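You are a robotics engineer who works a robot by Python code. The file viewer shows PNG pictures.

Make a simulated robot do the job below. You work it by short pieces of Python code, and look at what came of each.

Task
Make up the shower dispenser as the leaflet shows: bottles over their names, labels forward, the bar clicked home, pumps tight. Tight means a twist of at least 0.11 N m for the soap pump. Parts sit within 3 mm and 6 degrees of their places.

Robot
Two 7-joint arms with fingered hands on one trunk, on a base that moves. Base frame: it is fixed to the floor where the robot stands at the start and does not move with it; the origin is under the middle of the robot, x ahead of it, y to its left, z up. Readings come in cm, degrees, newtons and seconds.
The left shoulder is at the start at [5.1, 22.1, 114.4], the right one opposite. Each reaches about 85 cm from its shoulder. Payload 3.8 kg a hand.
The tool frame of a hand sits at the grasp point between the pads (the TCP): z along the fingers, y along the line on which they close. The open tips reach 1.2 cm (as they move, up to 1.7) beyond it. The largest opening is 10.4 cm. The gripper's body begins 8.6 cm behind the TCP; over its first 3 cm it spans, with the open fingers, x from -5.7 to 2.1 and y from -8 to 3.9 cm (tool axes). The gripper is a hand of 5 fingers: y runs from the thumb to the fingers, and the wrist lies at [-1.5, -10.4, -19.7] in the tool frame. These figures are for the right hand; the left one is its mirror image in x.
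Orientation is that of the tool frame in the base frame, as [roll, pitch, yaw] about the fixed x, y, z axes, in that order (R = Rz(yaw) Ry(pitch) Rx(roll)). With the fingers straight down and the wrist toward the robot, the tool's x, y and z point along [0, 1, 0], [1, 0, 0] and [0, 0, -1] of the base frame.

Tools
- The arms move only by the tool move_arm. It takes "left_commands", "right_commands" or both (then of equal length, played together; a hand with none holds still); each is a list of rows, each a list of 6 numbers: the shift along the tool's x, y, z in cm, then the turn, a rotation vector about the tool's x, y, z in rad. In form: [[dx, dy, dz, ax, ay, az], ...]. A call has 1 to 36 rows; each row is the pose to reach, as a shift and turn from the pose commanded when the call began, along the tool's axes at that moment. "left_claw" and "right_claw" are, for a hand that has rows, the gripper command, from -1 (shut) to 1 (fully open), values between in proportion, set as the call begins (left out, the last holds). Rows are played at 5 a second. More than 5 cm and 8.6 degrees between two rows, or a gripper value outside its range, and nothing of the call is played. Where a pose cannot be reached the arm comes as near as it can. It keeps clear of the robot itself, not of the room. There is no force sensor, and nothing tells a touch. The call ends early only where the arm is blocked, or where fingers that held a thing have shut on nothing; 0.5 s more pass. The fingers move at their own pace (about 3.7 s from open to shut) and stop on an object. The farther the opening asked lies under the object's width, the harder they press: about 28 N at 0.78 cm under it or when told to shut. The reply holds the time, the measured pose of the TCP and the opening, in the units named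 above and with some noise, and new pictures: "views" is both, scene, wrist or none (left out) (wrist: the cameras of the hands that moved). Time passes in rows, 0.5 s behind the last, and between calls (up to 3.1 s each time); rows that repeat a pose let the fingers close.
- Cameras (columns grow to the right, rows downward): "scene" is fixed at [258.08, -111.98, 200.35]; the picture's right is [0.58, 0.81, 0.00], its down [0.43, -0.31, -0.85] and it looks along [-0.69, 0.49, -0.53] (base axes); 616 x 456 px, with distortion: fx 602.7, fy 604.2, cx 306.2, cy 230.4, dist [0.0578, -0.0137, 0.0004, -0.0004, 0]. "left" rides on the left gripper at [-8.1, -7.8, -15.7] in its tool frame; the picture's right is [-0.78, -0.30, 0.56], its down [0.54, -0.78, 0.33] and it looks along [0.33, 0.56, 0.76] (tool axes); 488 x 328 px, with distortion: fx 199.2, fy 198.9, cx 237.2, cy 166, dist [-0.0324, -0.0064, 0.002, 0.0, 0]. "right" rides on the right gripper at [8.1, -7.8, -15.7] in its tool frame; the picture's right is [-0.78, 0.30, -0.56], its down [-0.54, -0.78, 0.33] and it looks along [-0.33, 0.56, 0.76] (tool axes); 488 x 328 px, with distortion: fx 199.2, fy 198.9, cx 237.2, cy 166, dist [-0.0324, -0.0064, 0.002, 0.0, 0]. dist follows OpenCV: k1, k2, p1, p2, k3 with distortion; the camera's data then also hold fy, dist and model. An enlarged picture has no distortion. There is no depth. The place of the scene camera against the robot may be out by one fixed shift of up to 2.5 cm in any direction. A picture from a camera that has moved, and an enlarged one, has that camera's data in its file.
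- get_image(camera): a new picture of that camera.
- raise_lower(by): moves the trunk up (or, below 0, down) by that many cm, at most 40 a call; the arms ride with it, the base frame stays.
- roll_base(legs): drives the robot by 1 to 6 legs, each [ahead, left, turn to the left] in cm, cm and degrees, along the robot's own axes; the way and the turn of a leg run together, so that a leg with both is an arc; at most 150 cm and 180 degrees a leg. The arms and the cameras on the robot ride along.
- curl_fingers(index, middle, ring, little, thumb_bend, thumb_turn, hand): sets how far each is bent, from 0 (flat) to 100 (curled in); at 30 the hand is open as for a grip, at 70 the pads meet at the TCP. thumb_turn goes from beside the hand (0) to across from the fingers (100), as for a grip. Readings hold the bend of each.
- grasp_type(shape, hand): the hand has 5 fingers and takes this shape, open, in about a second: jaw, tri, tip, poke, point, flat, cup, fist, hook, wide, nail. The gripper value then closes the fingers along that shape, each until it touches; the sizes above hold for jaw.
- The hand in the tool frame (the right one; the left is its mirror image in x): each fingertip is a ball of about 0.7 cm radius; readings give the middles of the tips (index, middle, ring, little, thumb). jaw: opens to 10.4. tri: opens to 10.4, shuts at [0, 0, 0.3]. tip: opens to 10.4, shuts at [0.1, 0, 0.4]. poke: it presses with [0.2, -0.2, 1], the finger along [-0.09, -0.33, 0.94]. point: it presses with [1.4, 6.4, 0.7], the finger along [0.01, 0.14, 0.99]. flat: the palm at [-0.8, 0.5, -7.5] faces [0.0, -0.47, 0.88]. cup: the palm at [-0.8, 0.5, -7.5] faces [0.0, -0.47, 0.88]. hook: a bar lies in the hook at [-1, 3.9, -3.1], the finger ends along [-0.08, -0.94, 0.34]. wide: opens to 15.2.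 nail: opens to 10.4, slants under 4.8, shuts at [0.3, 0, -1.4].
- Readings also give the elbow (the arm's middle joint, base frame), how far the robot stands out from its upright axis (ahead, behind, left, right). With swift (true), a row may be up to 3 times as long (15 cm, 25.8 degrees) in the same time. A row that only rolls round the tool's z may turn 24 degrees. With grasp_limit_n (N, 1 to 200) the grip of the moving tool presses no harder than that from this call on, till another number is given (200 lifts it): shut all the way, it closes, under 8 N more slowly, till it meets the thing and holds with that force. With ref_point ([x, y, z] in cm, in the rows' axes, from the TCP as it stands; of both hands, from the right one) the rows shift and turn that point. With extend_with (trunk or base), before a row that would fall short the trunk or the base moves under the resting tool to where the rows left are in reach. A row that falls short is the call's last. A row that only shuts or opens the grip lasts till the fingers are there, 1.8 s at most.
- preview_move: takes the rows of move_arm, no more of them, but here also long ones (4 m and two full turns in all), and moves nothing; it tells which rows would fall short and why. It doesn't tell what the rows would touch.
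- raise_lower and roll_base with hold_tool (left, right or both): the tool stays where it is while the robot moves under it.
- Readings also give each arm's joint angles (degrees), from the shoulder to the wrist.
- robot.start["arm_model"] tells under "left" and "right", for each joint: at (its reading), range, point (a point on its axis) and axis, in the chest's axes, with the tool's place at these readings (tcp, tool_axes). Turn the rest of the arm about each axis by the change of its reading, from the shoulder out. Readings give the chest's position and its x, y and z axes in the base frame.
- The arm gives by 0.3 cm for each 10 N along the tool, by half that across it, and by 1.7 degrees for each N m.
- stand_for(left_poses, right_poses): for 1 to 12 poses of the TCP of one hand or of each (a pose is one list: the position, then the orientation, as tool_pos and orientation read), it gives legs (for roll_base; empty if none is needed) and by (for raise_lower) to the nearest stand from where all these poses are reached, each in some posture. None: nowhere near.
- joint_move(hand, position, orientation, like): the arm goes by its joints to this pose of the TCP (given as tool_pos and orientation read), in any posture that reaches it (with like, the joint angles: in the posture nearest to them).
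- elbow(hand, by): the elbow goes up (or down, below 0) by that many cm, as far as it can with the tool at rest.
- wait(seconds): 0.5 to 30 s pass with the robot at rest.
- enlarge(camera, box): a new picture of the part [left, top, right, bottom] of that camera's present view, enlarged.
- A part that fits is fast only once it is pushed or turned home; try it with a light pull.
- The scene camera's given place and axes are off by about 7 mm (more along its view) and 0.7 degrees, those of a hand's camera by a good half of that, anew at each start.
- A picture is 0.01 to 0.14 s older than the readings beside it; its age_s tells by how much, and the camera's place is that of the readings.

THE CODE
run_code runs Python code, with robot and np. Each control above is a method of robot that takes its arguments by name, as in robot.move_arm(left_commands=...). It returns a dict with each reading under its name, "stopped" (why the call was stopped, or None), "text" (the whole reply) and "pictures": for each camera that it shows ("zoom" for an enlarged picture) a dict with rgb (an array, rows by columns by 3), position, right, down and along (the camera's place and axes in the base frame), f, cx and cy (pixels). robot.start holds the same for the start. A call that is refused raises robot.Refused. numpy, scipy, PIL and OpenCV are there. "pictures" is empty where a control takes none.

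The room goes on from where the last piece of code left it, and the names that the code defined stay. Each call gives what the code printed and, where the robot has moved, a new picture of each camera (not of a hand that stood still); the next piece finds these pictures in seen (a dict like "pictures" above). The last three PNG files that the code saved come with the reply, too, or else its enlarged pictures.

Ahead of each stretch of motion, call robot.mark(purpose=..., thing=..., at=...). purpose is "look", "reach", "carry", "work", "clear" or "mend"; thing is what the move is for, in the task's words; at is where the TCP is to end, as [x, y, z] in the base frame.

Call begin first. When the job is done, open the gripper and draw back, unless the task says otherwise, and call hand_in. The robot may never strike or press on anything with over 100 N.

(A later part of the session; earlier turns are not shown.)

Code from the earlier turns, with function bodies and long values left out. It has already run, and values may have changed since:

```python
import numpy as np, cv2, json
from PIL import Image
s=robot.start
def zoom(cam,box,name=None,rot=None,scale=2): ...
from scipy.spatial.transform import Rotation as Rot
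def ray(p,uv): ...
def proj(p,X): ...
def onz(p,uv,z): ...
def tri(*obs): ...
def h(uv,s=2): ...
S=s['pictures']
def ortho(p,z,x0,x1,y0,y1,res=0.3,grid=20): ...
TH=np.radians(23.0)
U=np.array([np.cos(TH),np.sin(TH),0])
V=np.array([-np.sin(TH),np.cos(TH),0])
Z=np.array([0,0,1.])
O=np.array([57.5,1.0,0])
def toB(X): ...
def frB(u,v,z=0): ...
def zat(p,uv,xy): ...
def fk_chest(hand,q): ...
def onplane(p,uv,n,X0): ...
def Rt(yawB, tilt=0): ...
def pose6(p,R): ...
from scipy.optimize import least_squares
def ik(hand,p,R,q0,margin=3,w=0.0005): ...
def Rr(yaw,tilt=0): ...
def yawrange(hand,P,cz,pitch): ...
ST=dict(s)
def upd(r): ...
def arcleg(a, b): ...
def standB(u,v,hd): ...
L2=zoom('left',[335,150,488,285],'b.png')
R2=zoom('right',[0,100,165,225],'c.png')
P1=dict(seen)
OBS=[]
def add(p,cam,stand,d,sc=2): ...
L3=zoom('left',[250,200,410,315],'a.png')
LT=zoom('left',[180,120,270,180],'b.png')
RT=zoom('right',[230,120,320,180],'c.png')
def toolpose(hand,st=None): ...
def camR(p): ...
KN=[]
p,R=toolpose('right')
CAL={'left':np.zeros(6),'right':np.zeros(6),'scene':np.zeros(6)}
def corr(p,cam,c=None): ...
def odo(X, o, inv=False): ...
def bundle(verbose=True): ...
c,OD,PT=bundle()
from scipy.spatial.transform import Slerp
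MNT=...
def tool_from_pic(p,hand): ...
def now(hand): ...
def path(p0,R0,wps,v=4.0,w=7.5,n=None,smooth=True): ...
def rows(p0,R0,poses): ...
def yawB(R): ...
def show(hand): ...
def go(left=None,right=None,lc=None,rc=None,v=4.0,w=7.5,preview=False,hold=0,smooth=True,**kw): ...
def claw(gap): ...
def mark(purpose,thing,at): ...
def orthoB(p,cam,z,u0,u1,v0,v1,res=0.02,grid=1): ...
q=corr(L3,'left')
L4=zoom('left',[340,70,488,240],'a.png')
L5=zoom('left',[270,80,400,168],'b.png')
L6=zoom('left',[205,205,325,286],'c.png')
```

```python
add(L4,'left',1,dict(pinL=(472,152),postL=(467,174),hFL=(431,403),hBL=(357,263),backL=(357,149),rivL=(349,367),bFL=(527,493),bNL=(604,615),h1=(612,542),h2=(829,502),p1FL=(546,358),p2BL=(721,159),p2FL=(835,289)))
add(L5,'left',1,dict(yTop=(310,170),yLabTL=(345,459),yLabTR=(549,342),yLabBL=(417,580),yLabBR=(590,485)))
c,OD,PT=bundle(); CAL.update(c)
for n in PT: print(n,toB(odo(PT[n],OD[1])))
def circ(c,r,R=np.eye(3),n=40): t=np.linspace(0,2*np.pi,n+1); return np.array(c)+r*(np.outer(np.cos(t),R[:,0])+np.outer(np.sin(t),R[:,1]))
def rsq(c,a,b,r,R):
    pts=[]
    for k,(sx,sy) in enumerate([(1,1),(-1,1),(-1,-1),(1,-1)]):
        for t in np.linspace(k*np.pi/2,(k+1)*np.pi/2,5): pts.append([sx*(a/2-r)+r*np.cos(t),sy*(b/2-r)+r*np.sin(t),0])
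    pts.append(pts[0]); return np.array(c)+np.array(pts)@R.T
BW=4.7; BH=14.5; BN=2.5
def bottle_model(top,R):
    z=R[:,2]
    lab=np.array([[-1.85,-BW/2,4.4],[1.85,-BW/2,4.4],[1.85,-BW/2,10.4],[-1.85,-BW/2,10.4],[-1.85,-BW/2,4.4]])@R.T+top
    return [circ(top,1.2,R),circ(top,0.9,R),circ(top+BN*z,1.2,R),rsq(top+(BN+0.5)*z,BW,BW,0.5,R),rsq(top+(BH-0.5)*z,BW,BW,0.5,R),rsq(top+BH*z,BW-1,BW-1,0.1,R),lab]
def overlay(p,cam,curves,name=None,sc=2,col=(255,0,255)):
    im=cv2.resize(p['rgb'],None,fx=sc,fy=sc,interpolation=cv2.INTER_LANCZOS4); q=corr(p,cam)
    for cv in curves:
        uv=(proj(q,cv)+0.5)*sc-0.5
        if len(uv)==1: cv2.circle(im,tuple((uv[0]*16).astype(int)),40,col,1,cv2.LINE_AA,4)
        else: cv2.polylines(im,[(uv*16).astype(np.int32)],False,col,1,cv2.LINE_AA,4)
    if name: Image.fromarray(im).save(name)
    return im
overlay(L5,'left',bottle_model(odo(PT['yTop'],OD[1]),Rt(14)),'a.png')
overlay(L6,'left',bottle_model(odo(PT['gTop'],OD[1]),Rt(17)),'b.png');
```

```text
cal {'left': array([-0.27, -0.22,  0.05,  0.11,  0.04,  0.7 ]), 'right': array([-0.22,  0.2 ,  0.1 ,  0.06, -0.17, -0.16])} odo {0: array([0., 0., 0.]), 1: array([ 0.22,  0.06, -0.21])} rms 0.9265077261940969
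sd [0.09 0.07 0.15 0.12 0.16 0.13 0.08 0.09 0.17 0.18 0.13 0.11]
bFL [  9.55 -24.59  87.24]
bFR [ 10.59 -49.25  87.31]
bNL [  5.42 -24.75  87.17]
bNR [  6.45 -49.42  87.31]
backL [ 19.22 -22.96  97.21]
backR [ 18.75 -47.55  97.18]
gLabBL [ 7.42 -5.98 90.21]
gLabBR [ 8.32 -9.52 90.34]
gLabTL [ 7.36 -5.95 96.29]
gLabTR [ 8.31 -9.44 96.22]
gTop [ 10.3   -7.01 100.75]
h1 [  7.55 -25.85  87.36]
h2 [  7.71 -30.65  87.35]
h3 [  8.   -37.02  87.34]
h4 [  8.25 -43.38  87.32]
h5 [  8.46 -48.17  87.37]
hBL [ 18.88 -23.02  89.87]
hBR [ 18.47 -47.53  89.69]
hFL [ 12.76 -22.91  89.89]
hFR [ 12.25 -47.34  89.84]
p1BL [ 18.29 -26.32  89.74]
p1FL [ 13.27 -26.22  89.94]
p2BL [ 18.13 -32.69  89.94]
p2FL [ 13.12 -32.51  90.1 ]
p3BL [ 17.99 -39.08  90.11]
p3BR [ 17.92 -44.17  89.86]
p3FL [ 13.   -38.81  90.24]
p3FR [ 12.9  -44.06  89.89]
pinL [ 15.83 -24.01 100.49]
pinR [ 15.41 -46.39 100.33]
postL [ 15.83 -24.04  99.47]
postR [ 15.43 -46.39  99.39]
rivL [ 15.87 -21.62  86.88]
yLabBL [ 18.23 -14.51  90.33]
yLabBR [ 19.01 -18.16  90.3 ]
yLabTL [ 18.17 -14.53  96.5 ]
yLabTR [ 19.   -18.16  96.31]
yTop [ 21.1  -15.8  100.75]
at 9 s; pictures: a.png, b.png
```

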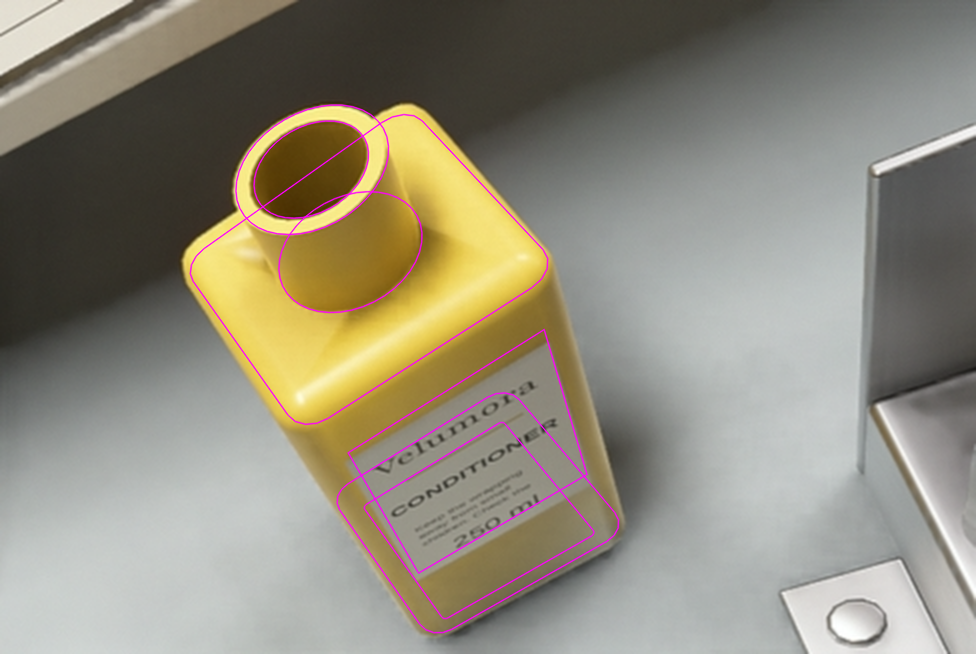

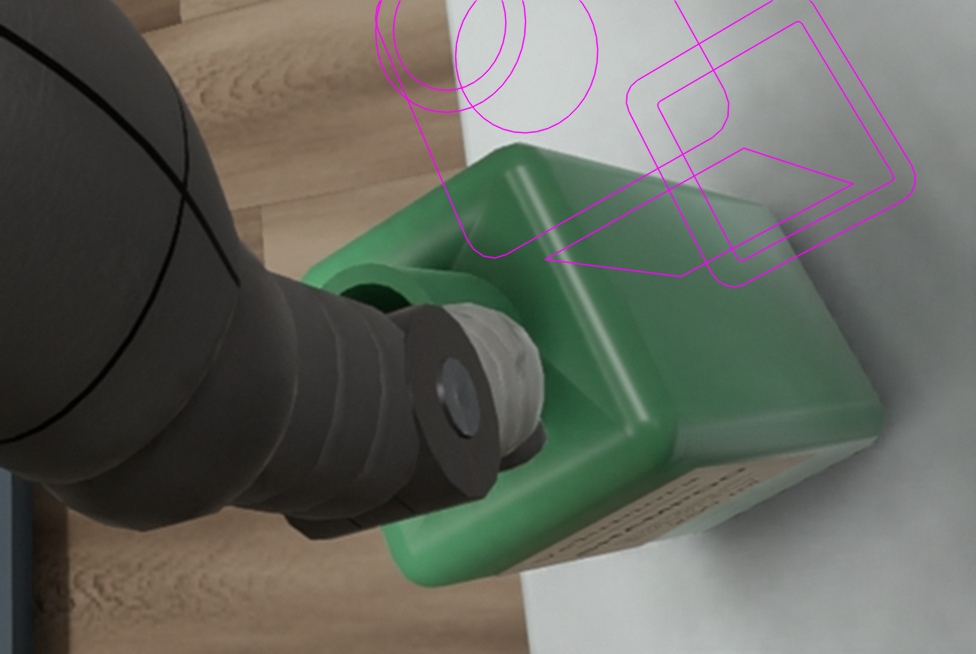

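```python
q=corr(L6,'left')
C4=np.array([toB(onz(q,h(uv),97.9)) for uv in [(520,143),(675,445),(420,587),(300,280)]]); print(C4,C4.mean(0))
print([toB(onz(q,h(uv),86.7)) for uv in [(768,207),(884,425)]])
print({k:v for k,v in L6.items() if k!='rgb'})
a=zoom('scene',[215,90,325,175],'a.png')
r=robot.get_image(camera='right'); Image.fromarray(np.hstack([r['pictures']['right']['rgb'],P1['right']['rgb']])).save('b.png')
Image.fromarray(cv2.resize(np.hstack([S['scene']['rgb'][110:190,220:300],P1['scene']['rgb'][110:190,220:300],seen['scene']['rgb'][110:190,220:300]]),None,fx=5,fy=5,interpolation=cv2.INTER_CUBIC)).save('c.png')
print(ST)
```

```text
ht': array([ 0.25, -0.79, -0.56]), 'down': array([-0.94, -0.06, -0.33]), 'along': array([ 0.23,  0.61, -0.76]), 'f': 784.3, 'cx': 131.9, 'cy': -153.8, 'age_s': 0.107}
{'stopped': None, 'text': 'time_s: 0.0\nleft_tool_pos: [53.06, 12.71, 117.74]\nleft_orientation: [-180.0, 0.1, 90.1]\nleft_finger_gap: 10.36\nleft_shape: jaw\nleft_bend: [30.0, 30.0, 30.0, 30.0, 30.0, 97.0]\nleft_fingertips: [[-0.52, 5.9, 0.27], [1.08, 5.96, 0.41], [2.81, 6.01, 0.08], [4.32, 5.68, -1.93], [0.01, -5.89, 0.16]]\nleft_joint angles: [92.7, 28.8, -41.6, 99.2, 54.0, -115.2, 46.1]\nleft_elbow: [32.05, 34.51, 114.08]\nright_tool_pos: [39.88, -29.59, 119.5]\nright_orientation: [180.0, 0.0, 90.0]\nright_finger_gap: 10.36\nright_shape: jaw\nright_bend: [30.0, 30.0, 30.0, 30.0, 30.0, 97.0]\nright_fingertips: [[0.69, 5.81, 0.29], [-1.08, 5.89, 0.38], [-2.82, 5.88, 0.03], [-4.34, 5.65, -1.82], [-0.01, -5.89, 0.25]]\nright_joint angles: [82.9, 66.3, -21.3, 120.7, 82.6, -115.2, 41.0]\nright_elbow: [18.08, -48.51, 113.97]\ntrunk travel left (down, up): [-22.2, 23.4]\nrobot x, y, heading: [-0.27, 0.12, -0.2]\nstands out: [60.7, 35.9, 42.2, 56.3]\nchest position: [1.23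, -0.07, 114.85]\nchest axes: [[0.9895, 0.0, -0.1444], [0.0, 1.0, 0.0], [0.1444, 0.0, 0.9895]]', 'time_s': 8.5, 'left_tool_pos': [69.32, -1.77, 104.94], 'left_orientation': [179.8, 0.0, 128.1], 'left_finger_gap': 7.46, 'left_shape': 'tri', 'left_bend': [41.0, 41.0, 95.0, 96.0, 42.0, 99.0], 'left_fingertips': [[-0.99, 4.51, 0.44], [0.94, 4.47, 0.4], [2.44, -0.71, -5.63], [3.6, -0.76, -6.22], [-0.01, -4.59, 0.33]], 'left_joint angles': [56.2, 62.0, -57.0, 132.0, 41.8, -92.5, 75.1], 'left_elbow': [33.89, 11.97, 118.92], 'right_tool_pos': [85.63, -48.95, 131.48], 'right_orientation': [-179.8, -0.1, 112.8], 'right_finger_gap': 10.36, 'right_shape': 'jaw', 'right_bend': [30.0, 30.0, 30.0, 30.0, 30.0, 97.0], 'right_fingertips': [[0.69, 5.81, 0.29], [-1.08, 5.89, 0.38], [-2.82, 5.88, 0.03], [-4.34, 5.65, -1.82], [-0.01, -5.89, 0.25]], 'right_joint angles': [75.3, 61.3, -22.2, 116.6, 76.0, -115.3, 37.9], 'right_elbow': [71.71, -73.78, 125.41], 'trunk travel left (down, up)': [-34.2, 11.4], 'robot x, y, heading': [37.46, -36.92, 22.7], 'stands out': [50.0, 37.3, 53.9, 55.1], 'chest position': [35.67, -37.91, 127.11], 'chest axes': [[0.9215, 0.3867, -0.0359], [-0.387, 0.9221, 0.0], [0.0331, 0.0139, 0.9994]], 'pictures': {'scene': {'position': array([ 258.08, -111.98,  200.35]), 'right': array([0.58, 0.81, 0.  ]), 'down': array([ 0.43, -0.31, -0.85]), 'along': array([-0.69,  0.49, -0.53]), 'f': 602.7, 'cx': 306.2, 'cy': 230.4, 'fy': 604.2, 'dist': array([ 0.06, -0.01,  0.  , -0.  ,  0.  ]), 'model': 'radial', 'age_s': 0.13, 'rgb': array([[[167, 126,  82],
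        [170, 128,  84],
        [169, 128,  83],
        ...,
        [115, 101,  82],
        [116, 102,  82],
        [116, 102,  82]],

       [[164, 123,  81],
        [166, 125,  82],
        [170, 129,  86],
        ...,
        [114, 100,  81],
        [115, 101,  82],
        [115, 101,  82]],

       [[161, 121,  79],
        [165, 124,  82],
        [166, 125,  83],
        ...,
        [117, 102,  84],
        [116, 101,  83],
        [116, 102,  84]],

       ...,

       [[122, 118, 111],
        [121, 118, 112],
        [121, 118, 112],
        ...,
        [144, 121,  99],
        [141, 117,  96],
        [144, 119,  97]],

       [[122, 114, 104],
        [123, 117, 108],
        [124, 119, 112],
        ...,
        [144, 120,  98],
        [142, 118,  96],
        [143, 118,  96]],

       [[119, 106,  92],
        [124, 115, 104],
        [122, 117, 109],
        ...,
        [144, 120,  98],
        [143, 119,  97],
        [143, 120,  97]]], shape=(456, 616, 3), dtype=uint8)}, 'right': {'position': array([ 32.08, -21.43, 135.18]), 'right': array([ 0.3 , -0.78,  0.56]), 'down': array([-0.78, -0.53, -0.33]), 'along': array([ 0.56, -0.34, -0.76]), 'f': 199.2, 'cx': 237.2, 'cy': 166.0, 'fy': 198.9, 'dist': array([-0.03, -0.01,  0.  ,  0.  ,  0.  ]), 'model': 'radial', 'age_s': 0.134, 'rgb': array([[[113,  95,  76],
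        [114,  95,  78],
        [116,  97,  80],
        ...,
        [123, 109,  92],
        [127, 113,  97],
        [131, 118, 101]],

       [[112,  95,  76],
        [117,  99,  82],
        [120, 102,  84],
        ...,
        [127, 113,  97],
        [129, 115,  99],
        [131, 117, 101]],

       [[110,  92,  74],
        [114,  95,  78],
        [117,  98,  81],
        ...,
        [132, 117, 101],
        [132, 117, 102],
        [131, 116, 101]],

       ...,

       [[ 48,  56,  45],
        [ 48,  58,  46],
        [ 39,  55,  43],
        ...,
        [ 27,  26,  25],
        [ 26,  25,  24],
        [ 25,  24,  22]],

       [[ 47,  56,  44],
        [ 48,  60,  48],
        [ 33,  51,  39],
        ...,
        [ 25,  25,  24],
        [ 24,  24,  22],
        [ 24,  23,  22]],

       [[ 49,  58,  46],
        [ 34,  47,  35],
        [ 20,  40,  28],
        ...,
        [ 24,  24,  23],
        [ 23,  23,  22],
        [ 24,  24,  22]]], shape=(328, 488, 3), dtype=uint8)}, 'left': {'position': array([ 45.31,   4.67, 133.55]), 'right': array([-0.29, -0.78, -0.56]), 'down': array([-0.78,  0.53, -0.33]), 'along': array([ 0.56,  0.33, -0.76]), 'f': 199.2, 'cx': 237.2, 'cy': 166.0, 'fy': 198.9, 'dist': array([-0.03, -0.01,  0.  ,  0.  ,  0.  ]), 'model': 'radial', 'age_s': 0.116, 'rgb': array([[[190, 171, 146],
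        [192, 169, 142],
        [184, 156, 125],
        ...,
        [204, 207, 208],
        [204, 208, 208],
        [202, 207, 207]],

       [[192, 171, 146],
        [188, 163, 134],
        [176, 146, 114],
        ...,
        [202, 206, 207],
        [204, 208, 208],
        [203, 209, 208]],

       [[192, 167, 139],
        [181, 153, 122],
        [168, 137, 104],
        ...,
        [203, 207, 208],
        [203, 207, 207],
        [204, 210, 209]],

       ...,

       [[ 27,  25,  23],
        [ 30,  27,  25],
        [ 31,  28,  26],
        ...,
        [ 66, 128, 105],
        [ 66, 127, 104],
        [ 64, 125, 103]],

       [[ 28,  25,  23],
        [ 28,  26,  24],
        [ 29,  26,  24],
        ...,
        [ 62, 123, 101],
        [ 63, 123, 101],
        [ 64, 122, 101]],

       [[ 29,  26,  23],
        [ 28,  27,  23],
        [ 28,  26,  23],
        ...,
        [ 62, 124, 101],
        [ 62, 122, 100],
        [ 65, 122, 101]]], shape=(328, 488, 3), dtype=uint8)}}, 'arm_model': {'left': {'at': [92.67, 28.76, -41.62, 99.23, 54.0, -115.17, 46.12], 'range': [[-66.0, 170.0], [-23.0, 147.0], [-147.0, 147.0], [2.0, 144.0], [-164.0, 164.0], [-115.0, 115.0], [-172.0, 172.0]], 'point': [[3.97, 15.21, 0.02], [3.97, 22.12, 0.02], [11.64, 26.33, 0.38], [30.38, 34.44, 3.47], [34.54, 28.73, 11.78], [37.66, 14.19, 28.4], [41.57, 14.19, 24.53]], 'axis': [[0.0, -1.0, 0.0], [-0.0468, 0.0, 0.9989], [-0.8757, -0.4811, -0.041], [0.3903, -0.6554, -0.6466], [-0.14, 0.6519, -0.7453], [-0.5068, -0.6938, -0.5117], [-0.7103, -0.0003, 0.7039]], 'slides': [False, False, False, False, False, False, False], 'tcp': [50.84, 12.69, 10.38], 'tool_axes': [[-0.0008, 1.0, -0.0004], [0.9896, 0.0009, 0.1437], [0.1437, -0.0003, -0.9896]]}, 'right': {'at': [82.95, 66.31, -21.33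, 120.74, 82.56, -115.17, 40.97], 'range': [[-66.0, 170.0], [-23.0, 147.0], [-147.0, 147.0], [2.0, 144.0], [-164.0, 164.0], [-115.0, 115.0], [-172.0, 172.0]], 'point': [[3.97, -15.2, 0.02], [3.97, -22.1, 0.02], [7.46, -30.13, -0.41], [16.93, -48.41, 1.2], [20.49, -44.29, 10.65], [24.47, -31.05, 28.15], [28.37, -31.05, 24.28]], 'axis': [[0.0, -1.0, 0.0], [-0.1225, 0.0, -0.9925], [0.3988, -0.9157, -0.0492], [-0.802, -0.3743, 0.4655], [0.1784, 0.5937, 0.7846], [0.4614, -0.7548, 0.4662], [0.7107, -0.0001, -0.7035]], 'slides': [False, False, False, False, False, False, False], 'tcp': [37.65, -29.55, 10.13], 'tool_axes': [[-0.0002, 1.0, -0.0003], [0.9895, 0.0002, 0.1442], [0.1442, -0.0003, -0.9895]]}}, "left joints allow a turn about the tool's z of": [240.0, -90.0]}
at 9 s; pictures: a.png, b.png, c.png
```

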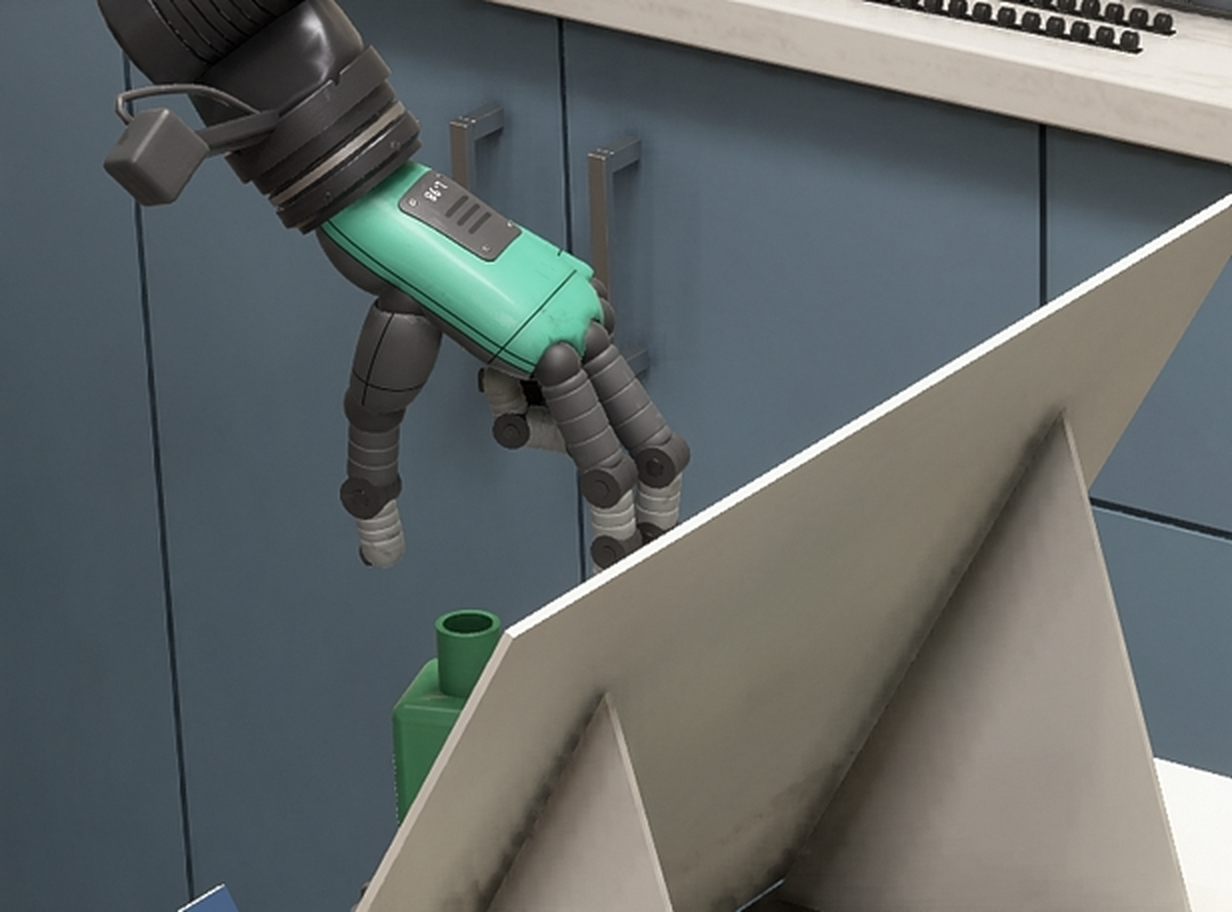

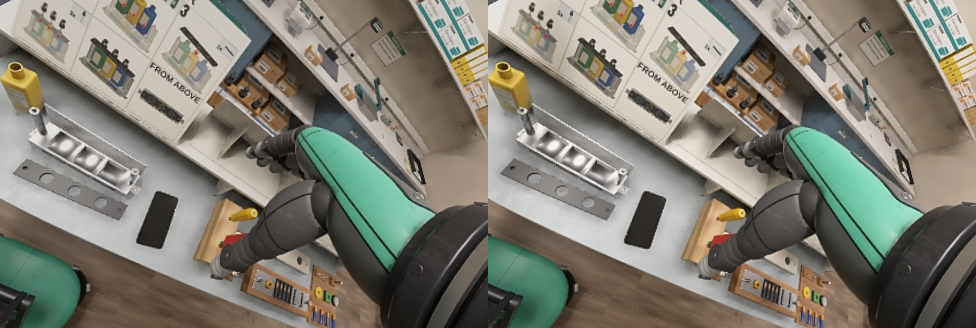

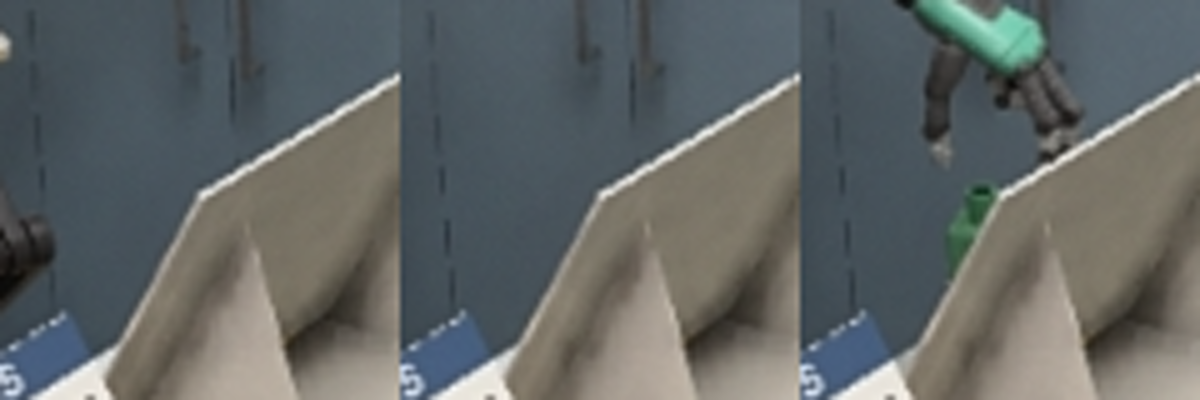

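```python
for k in ('pictures','text','arm_model'): ST.pop(k,None)
BW=4.8
print(C4,C4.mean(0))
def fit_bottle(p,cam,sil,top0,yaw0,extra=[]):
    # sil: silhouette pixels of the rounded body (2x picture); distance of each ray to the inner box should equal the rounding radius
    q=corr(p,cam); rs=[ray(q,h(uv)) for uv in sil]; ts=np.arange(5,250,0.02)
    def res(x):
        top=frB(x[0],x[1],top0[2]); R=Rt(x[2]); c=top+R[:,2]*(BN+BH)/2; hb=np.array([BW/2,BW/2,(BH-BN)/2])-0.5; out=[]
        for o,d in rs:
            t0=(c-o)@d; t=np.arange(t0-12,t0+12,0.02)
            P=np.abs((o+np.outer(t,d)-c)@R)-hb
            out.append((np.linalg.norm(np.maximum(P,0),axis=1)+np.minimum(P.max(1),0)).min()-0.5)
        return out
    so=least_squares(res,[top0[0],top0[1],yaw0],x_scale=[1,1,10],diff_step=1e-3); return so.x,so.fun
x,f=fit_bottle(L6,'left',[(490,153),(330,259),(560,152),(740,198),(790,240),(870,385),(390,545),(470,582),(800,487),(425,586)],[*C4.mean(0)[:2],100.75],17); print(x,f)
GX=x
overlay(L6,'left',bottle_model(frB(x[0],x[1],100.75),Rt(x[2])),'a.png');
print(toB(onz(a,h((468,622)),100.75)))
```

```text
[[ 9.05 -6.53 97.9 ]
 [ 4.69 -8.08 97.9 ]
 [ 3.21 -3.82 97.9 ]
 [ 7.66 -2.28 97.9 ]] [ 6.15 -5.18 97.9 ]
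[ 6.11 -5.2  18.55] [ 0.1   0.04  0.06  0.05  0.03 -0.03  0.05  0.05  0.14  0.02]
[  6.33  -2.02 100.75]
at 9 s; pictures: a.png
```

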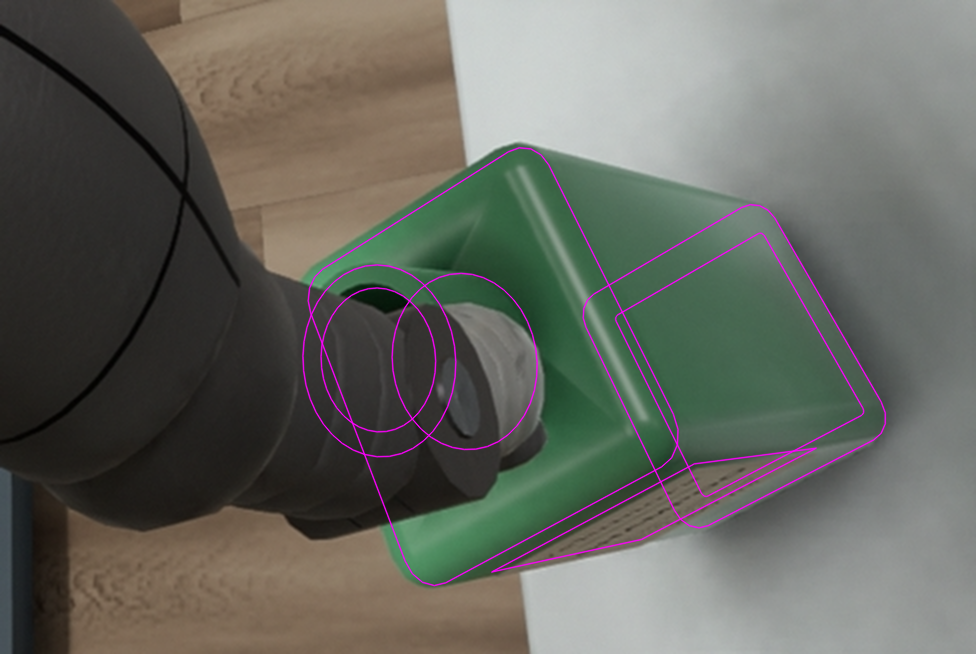

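```python
q=corr(L4,'left'); X=onz(q,h((664,177)),89.88); print(toB(X),toB(zat(q,h((644,211)),X)))
for uv in [(546,358),(773,304),(835,289),(721,159),(480,238)]: print(toB(onz(q,h(uv),89.88)))
print(toB(zat(q,h((424,430)),odo(PT['hFL'],OD[1]))))
Image.fromarray(np.vstack([orthoB(L2,'left',89.88,11,20,-49,-21,0.025),orthoB(R2,'right',89.88,11,20,-49,-21,0.025),orthoB(L4,'left',89.88,11,20,-49,-21,0.025)])).save('a.png')
wp=[(frB(6.1,-5.2,102.8),Rt(18)),(frB(6.1,-5.2,97.5),Rt(18))]
r=go(left=wp,v=2.5,preview=True)
```

```text
[ 18.23 -31.36  89.88] [ 18.19 -31.4   87.7 ]
[ 13.32 -26.23  89.88]
[ 13.19 -31.36  89.88]
[ 13.17 -32.58  89.88]
[ 18.21 -32.67  89.88]
[ 18.23 -26.53  89.88]
[ 12.72 -22.96  86.45]
6 every row is in reach
left fingertips at the last pose, as now bent (base frame): [[69.2, 0.8, 97.2], [68.0, 2.2, 97.2], [63.1, -0.1, 103.3], [62.3, 0.8, 103.9], [61.7, -4.4, 97.4]]
at 9 s; pictures: scene, a.png
```

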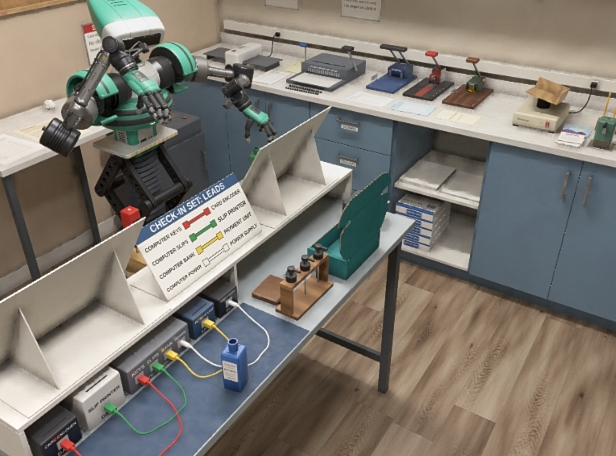

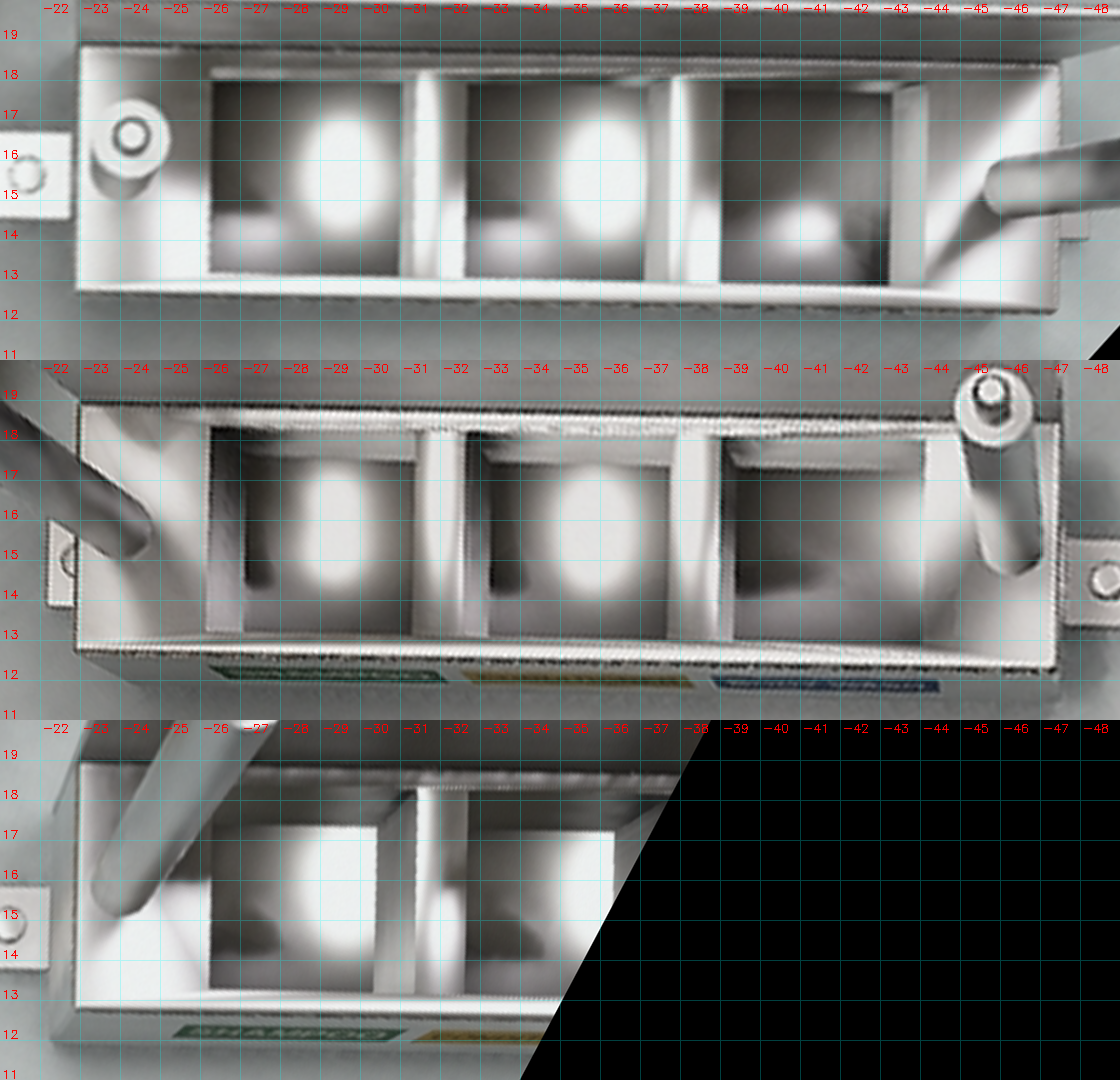

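```python
mark('reach','shampoo bottle',wp[-1][0])
r=go(left=wp,v=2.5)
L7=zoom('left',[175,145,355,266])
overlay(L7,'left',bottle_model(frB(GX[0],GX[1],100.75),Rt(GX[2])),'a.png');
```

```text
left joints allow a turn about the tool's z of [250.0, -90.0]
left B [ 6.15 -5.13 97.33] yaw 17.7 zax [-0.43  0.01] read [ 6.09 -5.04 97.62] gap 7.46 q [45.0, 69.0, -61.7, 136.2, 31.1, -84.9, 82.8] elb [-21.08  20.98 118.36]
at 10 s; pictures: scene, left, a.png
```

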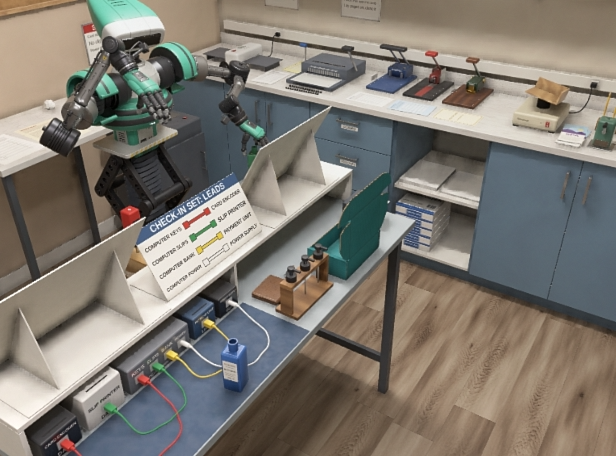

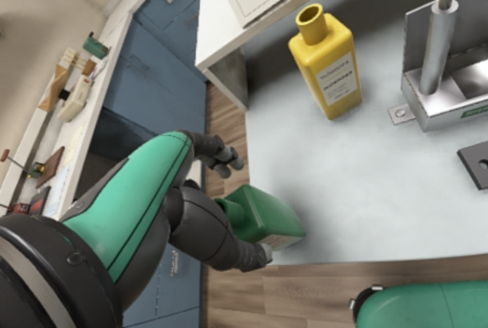

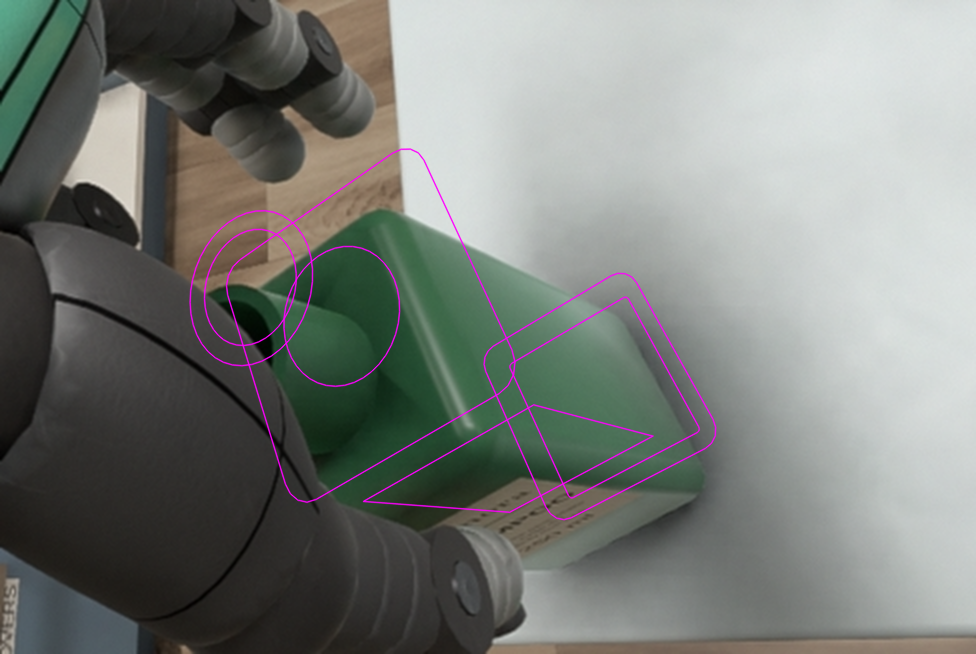

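```python
BW=4.85
x,f=fit_bottle(L7,'left',[(355,217),(280,279),(420,222),(600,303),(635,336),(695,455),(670,514),(590,554)],[5,-4.7,100.75],17); print(x,f)
GX=x
L8=zoom('left',[175,145,355,266])
print(np.abs(L8['rgb'].astype(int)-L7['rgb']).mean(), L8['position']-L7['position'])
overlay(L8,'left',bottle_model(frB(GX[0],GX[1],100.75),Rt(GX[2])),'a.png');
L9=zoom('left',[280,0,488,190])
overlay(L9,'left',bottle_model(odo(PT['yTop'],OD[1]),Rt(14))+[[odo(PT[k],OD[1])] for k in ('hFL','rivL','bFL','h1','hBL','postL')],'b.png');
```

```text
[ 5.04 -4.77 18.34] [ 0.09 -0.08 -0.03  0.1   0.01 -0.07  0.02  0.03]
2.9436068080413094 [0. 0. 0.]
at 10 s; pictures: a.png, b.png
```

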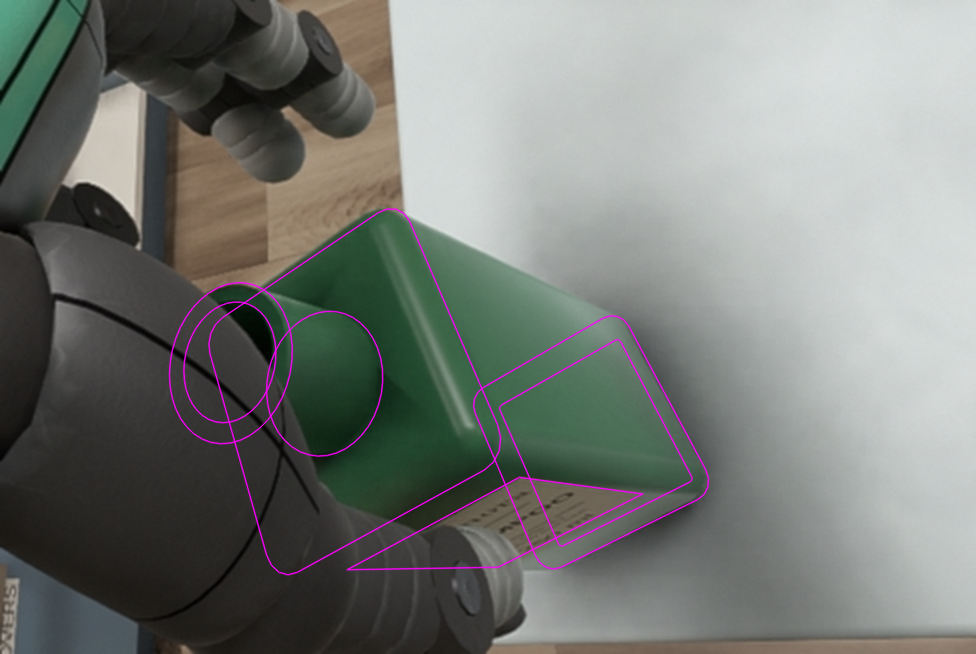

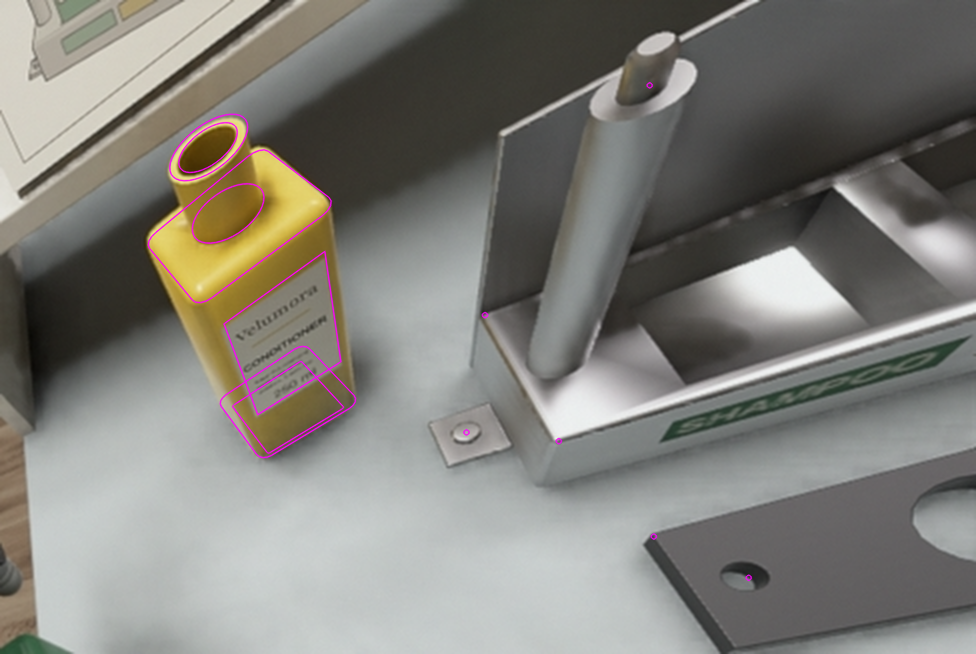

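```python
add(L9,'left',1,dict(pinL=(656,44),postL=(643,88),hFL=(554,442),hBL=(484,316),backL=(501,134),rivL=(467,431),bFL=(651,536),h1=(745,576),yTop=(209,148),p1FL=(686,385)))
def grip(hand,gap,n=None,nrows=1):
    kw={hand+'_commands':[[0.]*6]*nrows,hand+'_claw':float(max(-1,claw(gap)))}
    if n: kw['grasp_limit_n']=n
    r=upd(robot.move_arm(**kw)); show(hand); print(ST[hand+'_fingertips'],ST[hand+'_bend'],ST['time_s'])
    for k in r:
        if k not in s: print(k,r[k])
    return r
mark('reach','shampoo bottle',frB(5.04,-4.77,97.5))
r=go(left=[(frB(5.04,-4.77,97.5),Rt(18))],lc=claw(6.8))
r=grip('left',0,12)
L8=zoom('left',[175,145,355,266])
overlay(L8,'left',bottle_model(frB(GX[0],GX[1],100.75),Rt(GX[2])),'a.png');
```

```text
left joints allow a turn about the tool's z of [250.0, -80.0]
left B [ 5.22 -4.8  97.73] yaw 18.3 zax [ 0.37 -0.18] read [ 5.12 -4.89 97.69] gap 6.38 q [43.9, 71.2, -61.6, 138.6, 30.1, -84.4, 84.7] elb [-22.15  21.55 119.16]
left B [ 5.22 -4.79 97.69] yaw 18.2 zax [ 0.28 -0.15] read [ 5.12 -4.88 97.65] gap 4.47 q [43.9, 71.2, -61.6, 138.6, 30.1, -84.4, 84.7] elb [-22.15  21.55 119.16]
[[-0.92, 2.91, 0.42], [0.84, 2.93, 0.39], [2.44, -0.73, -6.07], [3.55, -0.82, -6.73], [-0.03, -3.07, 0.33]] [53.0, 53.0, 99.0, 100.0, 53.0, 100.0] 12.8
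left joints allow a turn about the tool's z of [250.0, -80.0]
at 13 s; pictures: scene, left, a.png
```

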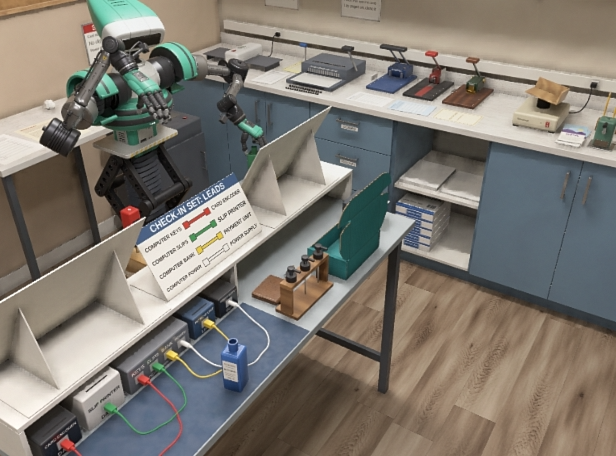

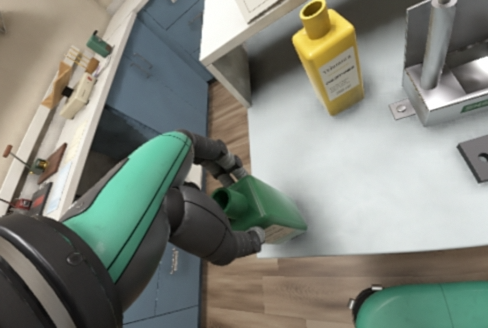

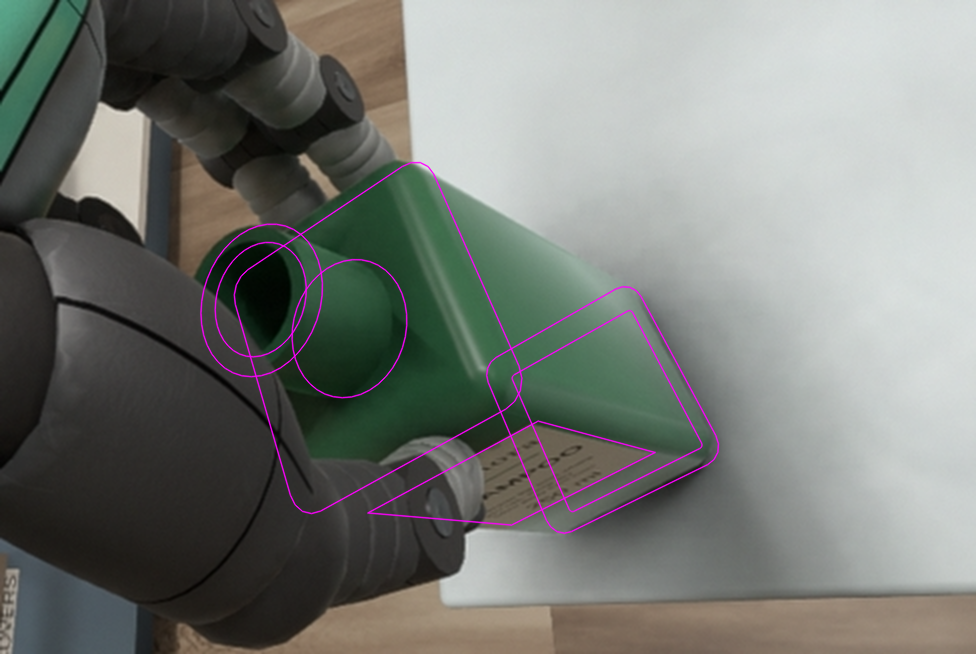

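```python
c,OD,PT=bundle(); CAL.update(c)
for n in ('pinL','pinR','postL','postR','hFL','hFR','yTop','h1','h5','yLabTL','yLabBL'): print(n,toB(odo(PT[n],OD[1])))
mark('carry','shampoo bottle',frB(15.75,-28.82,98.9))
r=go(left=[(frB(5.6,-5.2,102.5),Rt(17)),(frB(8.5,-24,103.5),Rt(2)),(frB(11,-28.9,103.2),Rt(-1)),(frB(15.6,-28.85,102.3),Rt(-1.2))],v=3.5)
def zoomat(cam,X,half,name=None):
    p=robot.get_image(camera=cam)['pictures'][cam]; u,v=proj(corr(p,cam),X)[0]; H,W=p['rgb'].shape[:2]; hv=half*H/W
    box=[max(0,u-half),max(0,v-hv),min(W,u+half),min(H,v+hv)]
    return zoom(cam,[int(round(b)) for b in box],name)
L10=zoomat('left',frB(15.7,-28.8,96),75,'a.png')
R10=zoomat('right',frB(15.7,-28.8,96),60,'b.png')
```

```text
cal {'left': array([-0.29, -0.19,  0.12,  0.19,  0.04,  0.71]), 'right': array([-0.24,  0.19,  0.14,  0.03, -0.13, -0.13])} odo {0: array([0., 0., 0.]), 1: array([ 0.15,  0.16, -0.23])} rms 0.9484500006901789
sd [0.08 0.06 0.14 0.11 0.15 0.12 0.08 0.09 0.16 0.17 0.12 0.1 ]
pinL [ 15.93 -23.98 100.31]
pinR [ 15.48 -46.41 100.2 ]
postL [ 15.93 -24.01  99.35]
postR [ 15.5  -46.42  99.25]
hFL [ 12.87 -22.87  89.67]
hFR [ 12.32 -47.38  89.67]
yTop [ 21.21 -15.78 100.62]
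h1 [  7.63 -25.83  87.18]
h5 [  8.51 -48.21  87.19]
yLabTL [ 18.29 -14.48  96.34]
yLabBL [ 18.36 -14.46  90.15]
left joints allow a turn about the tool's z of [170.0, -130.0]
left B [ 15.5  -28.74 102.32] yaw -1.3 zax [-0.04 -0.08] read [ 15.29 -28.83 102.37] gap 4.45 q [64.7, 22.3, -69.7, 104.9, 32.0, -92.4, 68.8] elb [ -6.     3.31 114.9 ]
at 15 s; pictures: scene, left, a.png, b.png
```

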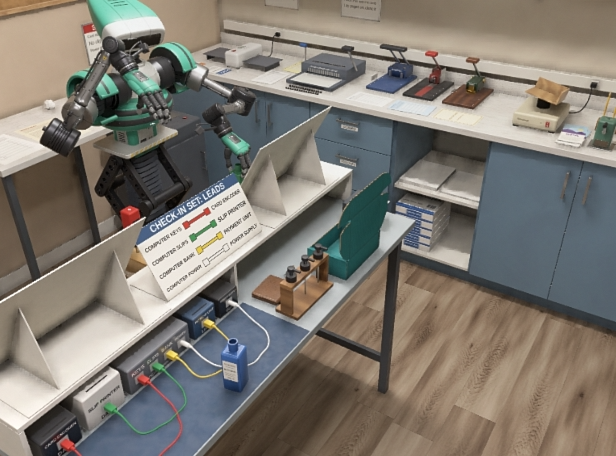

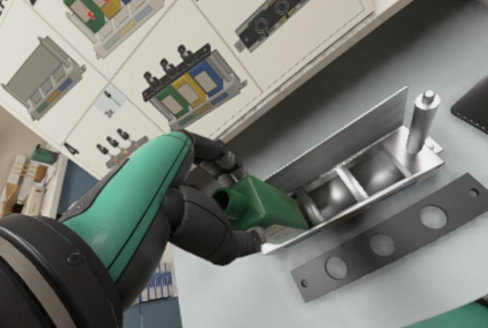

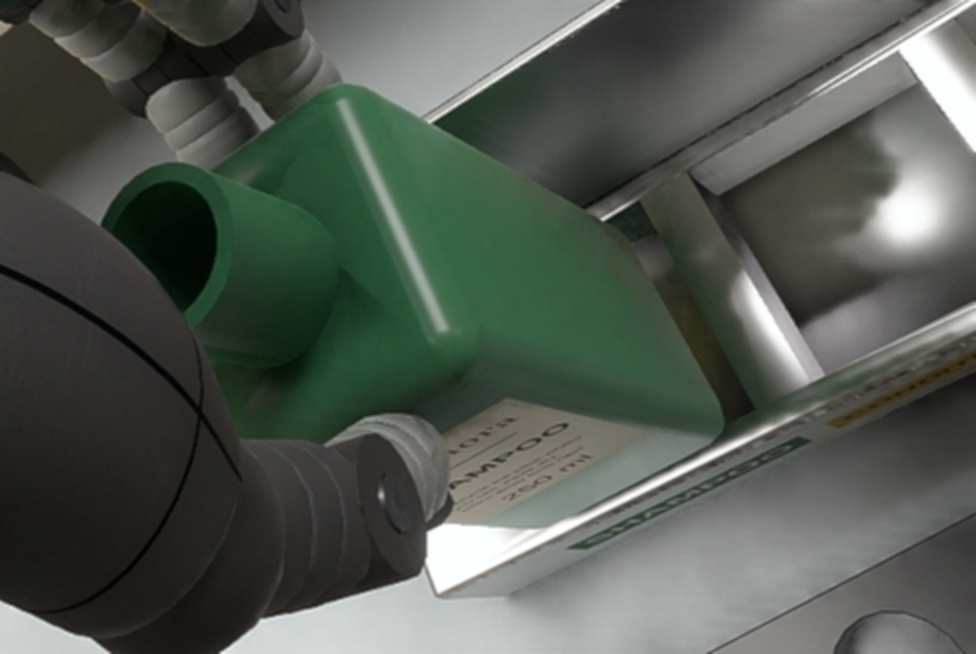

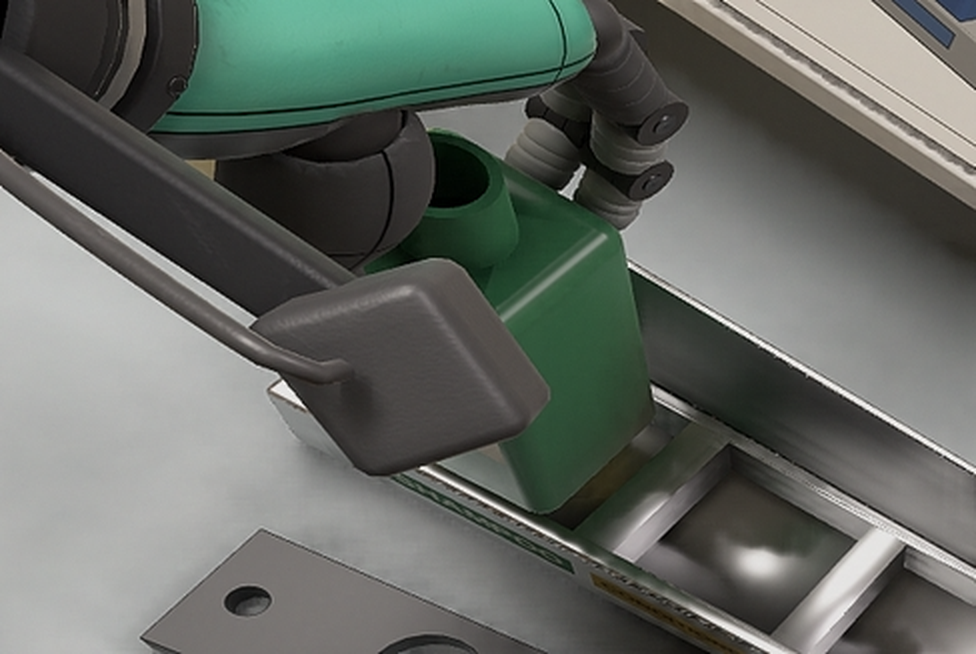

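```python
L11=zoom('left',[280,80,488,305],'a.png')
def Rb(yaw,tu=0,tv=0):
    # tool-like frame, z down; tu,tv: z axis leans toward +u,+v (deg)
    return Rot.from_rotvec(np.radians(-tu*V+tv*U)).as_matrix()@Rt(yaw)
def fit_bottle6(views,x0,prior=None,dims=False):
    data=[]
    for p,cam,sil,rim,pts in views:
        q=corr(p,cam); data.append(([ray(q,h(uv)) for uv in sil],[(ray(q,h(uv[:2])),uv[2],uv[3] if len(uv)>3 else 0) for uv in rim],[(ray(q,h(uv)),np.array(X)) for uv,X in pts]))
    def res(x):
        top=frB(*x[:3]); R=Rb(*x[3:6]); bw,bn,bh=(x[6:9] if dims else (BW,BN,BH)); c=top+R[:,2]*(bn+bh)/2; hb=np.array([bw/2,bw/2,(bh-bn)/2])-0.5; out=[]
        for sil,rim,pts in data:
            for o,d in sil:
                t0=(c-o)@d; t=t0+np.arange(-12,12,0.02)
                P=np.abs((o+np.outer(t,d)-c)@R)-hb
                out.append((np.linalg.norm(np.maximum(P,0),axis=1)+np.minimum(P.max(1),0)).min()-0.5)
            for (o,d),rad,low in rim:
                cc=top+R[:,2]*bn*low; X=o+d*((cc-o)@R[:,2])/(d@R[:,2]); out.append(np.linalg.norm(X-cc)-rad)
            for (o,d),X in pts:
                w=top+R@X-o; out+=list(w-d*(w@d))
        out+=list((x-np.array(x0))/np.array(prior)*0.03)
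        return out
    so=least_squares(res,np.array(x0,float),jac=lambda x:np.array([(np.array(res(x+e))-np.array(res(x-e)))/0.02 for e in np.eye(len(x0))*0.01]).T); return so.x,so.fun
vL=(L10,'left',[(320,92),(230,157),(375,93),(480,150),(590,213),(650,272),(705,378),(690,453),(580,514)],[(170,163,1.2),(112,208,1.2),(233,235,1.2),(214,305,1.2),(338,275,1.2,1),(290,362,1.2,1)],[])
vR=(R10,'right',[(560,192),(605,220),(630,275),(650,385),(625,448),(575,495),(503,465),(520,495)],[(470,140,1.2),(507,180,1.2),(470,218,1.2),(500,260,1.2,1)],[])
x,f=fit_bottle6([vL,vR],[15.35,-28.7,105.5,-1.3,0,0,4.8,2.5,14.5],[1,1,1,3,2,2,.2,.2,.2],dims=True); print(x,f)
x1,f=fit_bottle6([vL],[15.35,-28.7,105.5,-1.3,0,0,4.8,2.5,14.5],[1,1,1,3,2,2,.05,.2,.2],dims=True); print(x1,f)
def holder_model(c,yaw):
    # c: centre of middle pocket at rim height
    R=Rot.from_euler('z',np.degrees(TH)+yaw,degrees=True).as_matrix(); out=[]
    def rect(u0,u1,v0,v1,z): return np.array([[u0,v0,z],[u1,v0,z],[u1,v1,z],[u0,v1,z],[u0,v0,z]])@R.T+c
    for k in (-1,0,1): out.append(rect(-2.56,2.56,k*6.39-2.56,k*6.39+2.56,0))
    out.append(rect(-3.08,3.08,-12.25,12.25,0))
    for k in (-1,1):
        out.append(circ(c+R@[0,k*11.21,9.6],0.98)); out.append(circ(c+R@[0,k*11.21,10.6],0.3))
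    return out
HC=frB(15.71,-35.2,89.7); HY=-1.15
for p,cam,n in ((L10,'left','b.png'),(R10,'right','c.png')):
    overlay(p,cam,bottle_model(frB(*x[:3]),Rb(*x[3:6]))+holder_model(HC,HY),n)
```

```text
[ 15.1  -28.8  105.9   -0.     0.48  -0.95   4.59   2.34  14.15] [-0.02 -0.02  0.03  0.03 -0.04 -0.05 -0.14  0.12  0.16 -0.06 -0.06 -0.13 -0.11 -0.09 -0.03 -0.   -0.04  0.09 -0.04  0.11  0.11 -0.45  0.11 -0.06  0.02  0.11
  0.03 -0.01 -0.    0.01  0.01  0.01 -0.01 -0.03 -0.02 -0.05]
[ 15.47 -28.4  105.32  -0.72  -0.47  -1.06   4.88   2.46  14.32] [ 0.01 -0.01  0.02  0.04  0.    0.02 -0.04 -0.04  0.04 -0.   -0.03 -0.03 -0.01 -0.01  0.01  0.    0.01 -0.01  0.01 -0.01 -0.02  0.05 -0.01 -0.03]
at 15 s; pictures: a.png, b.png, c.png
```

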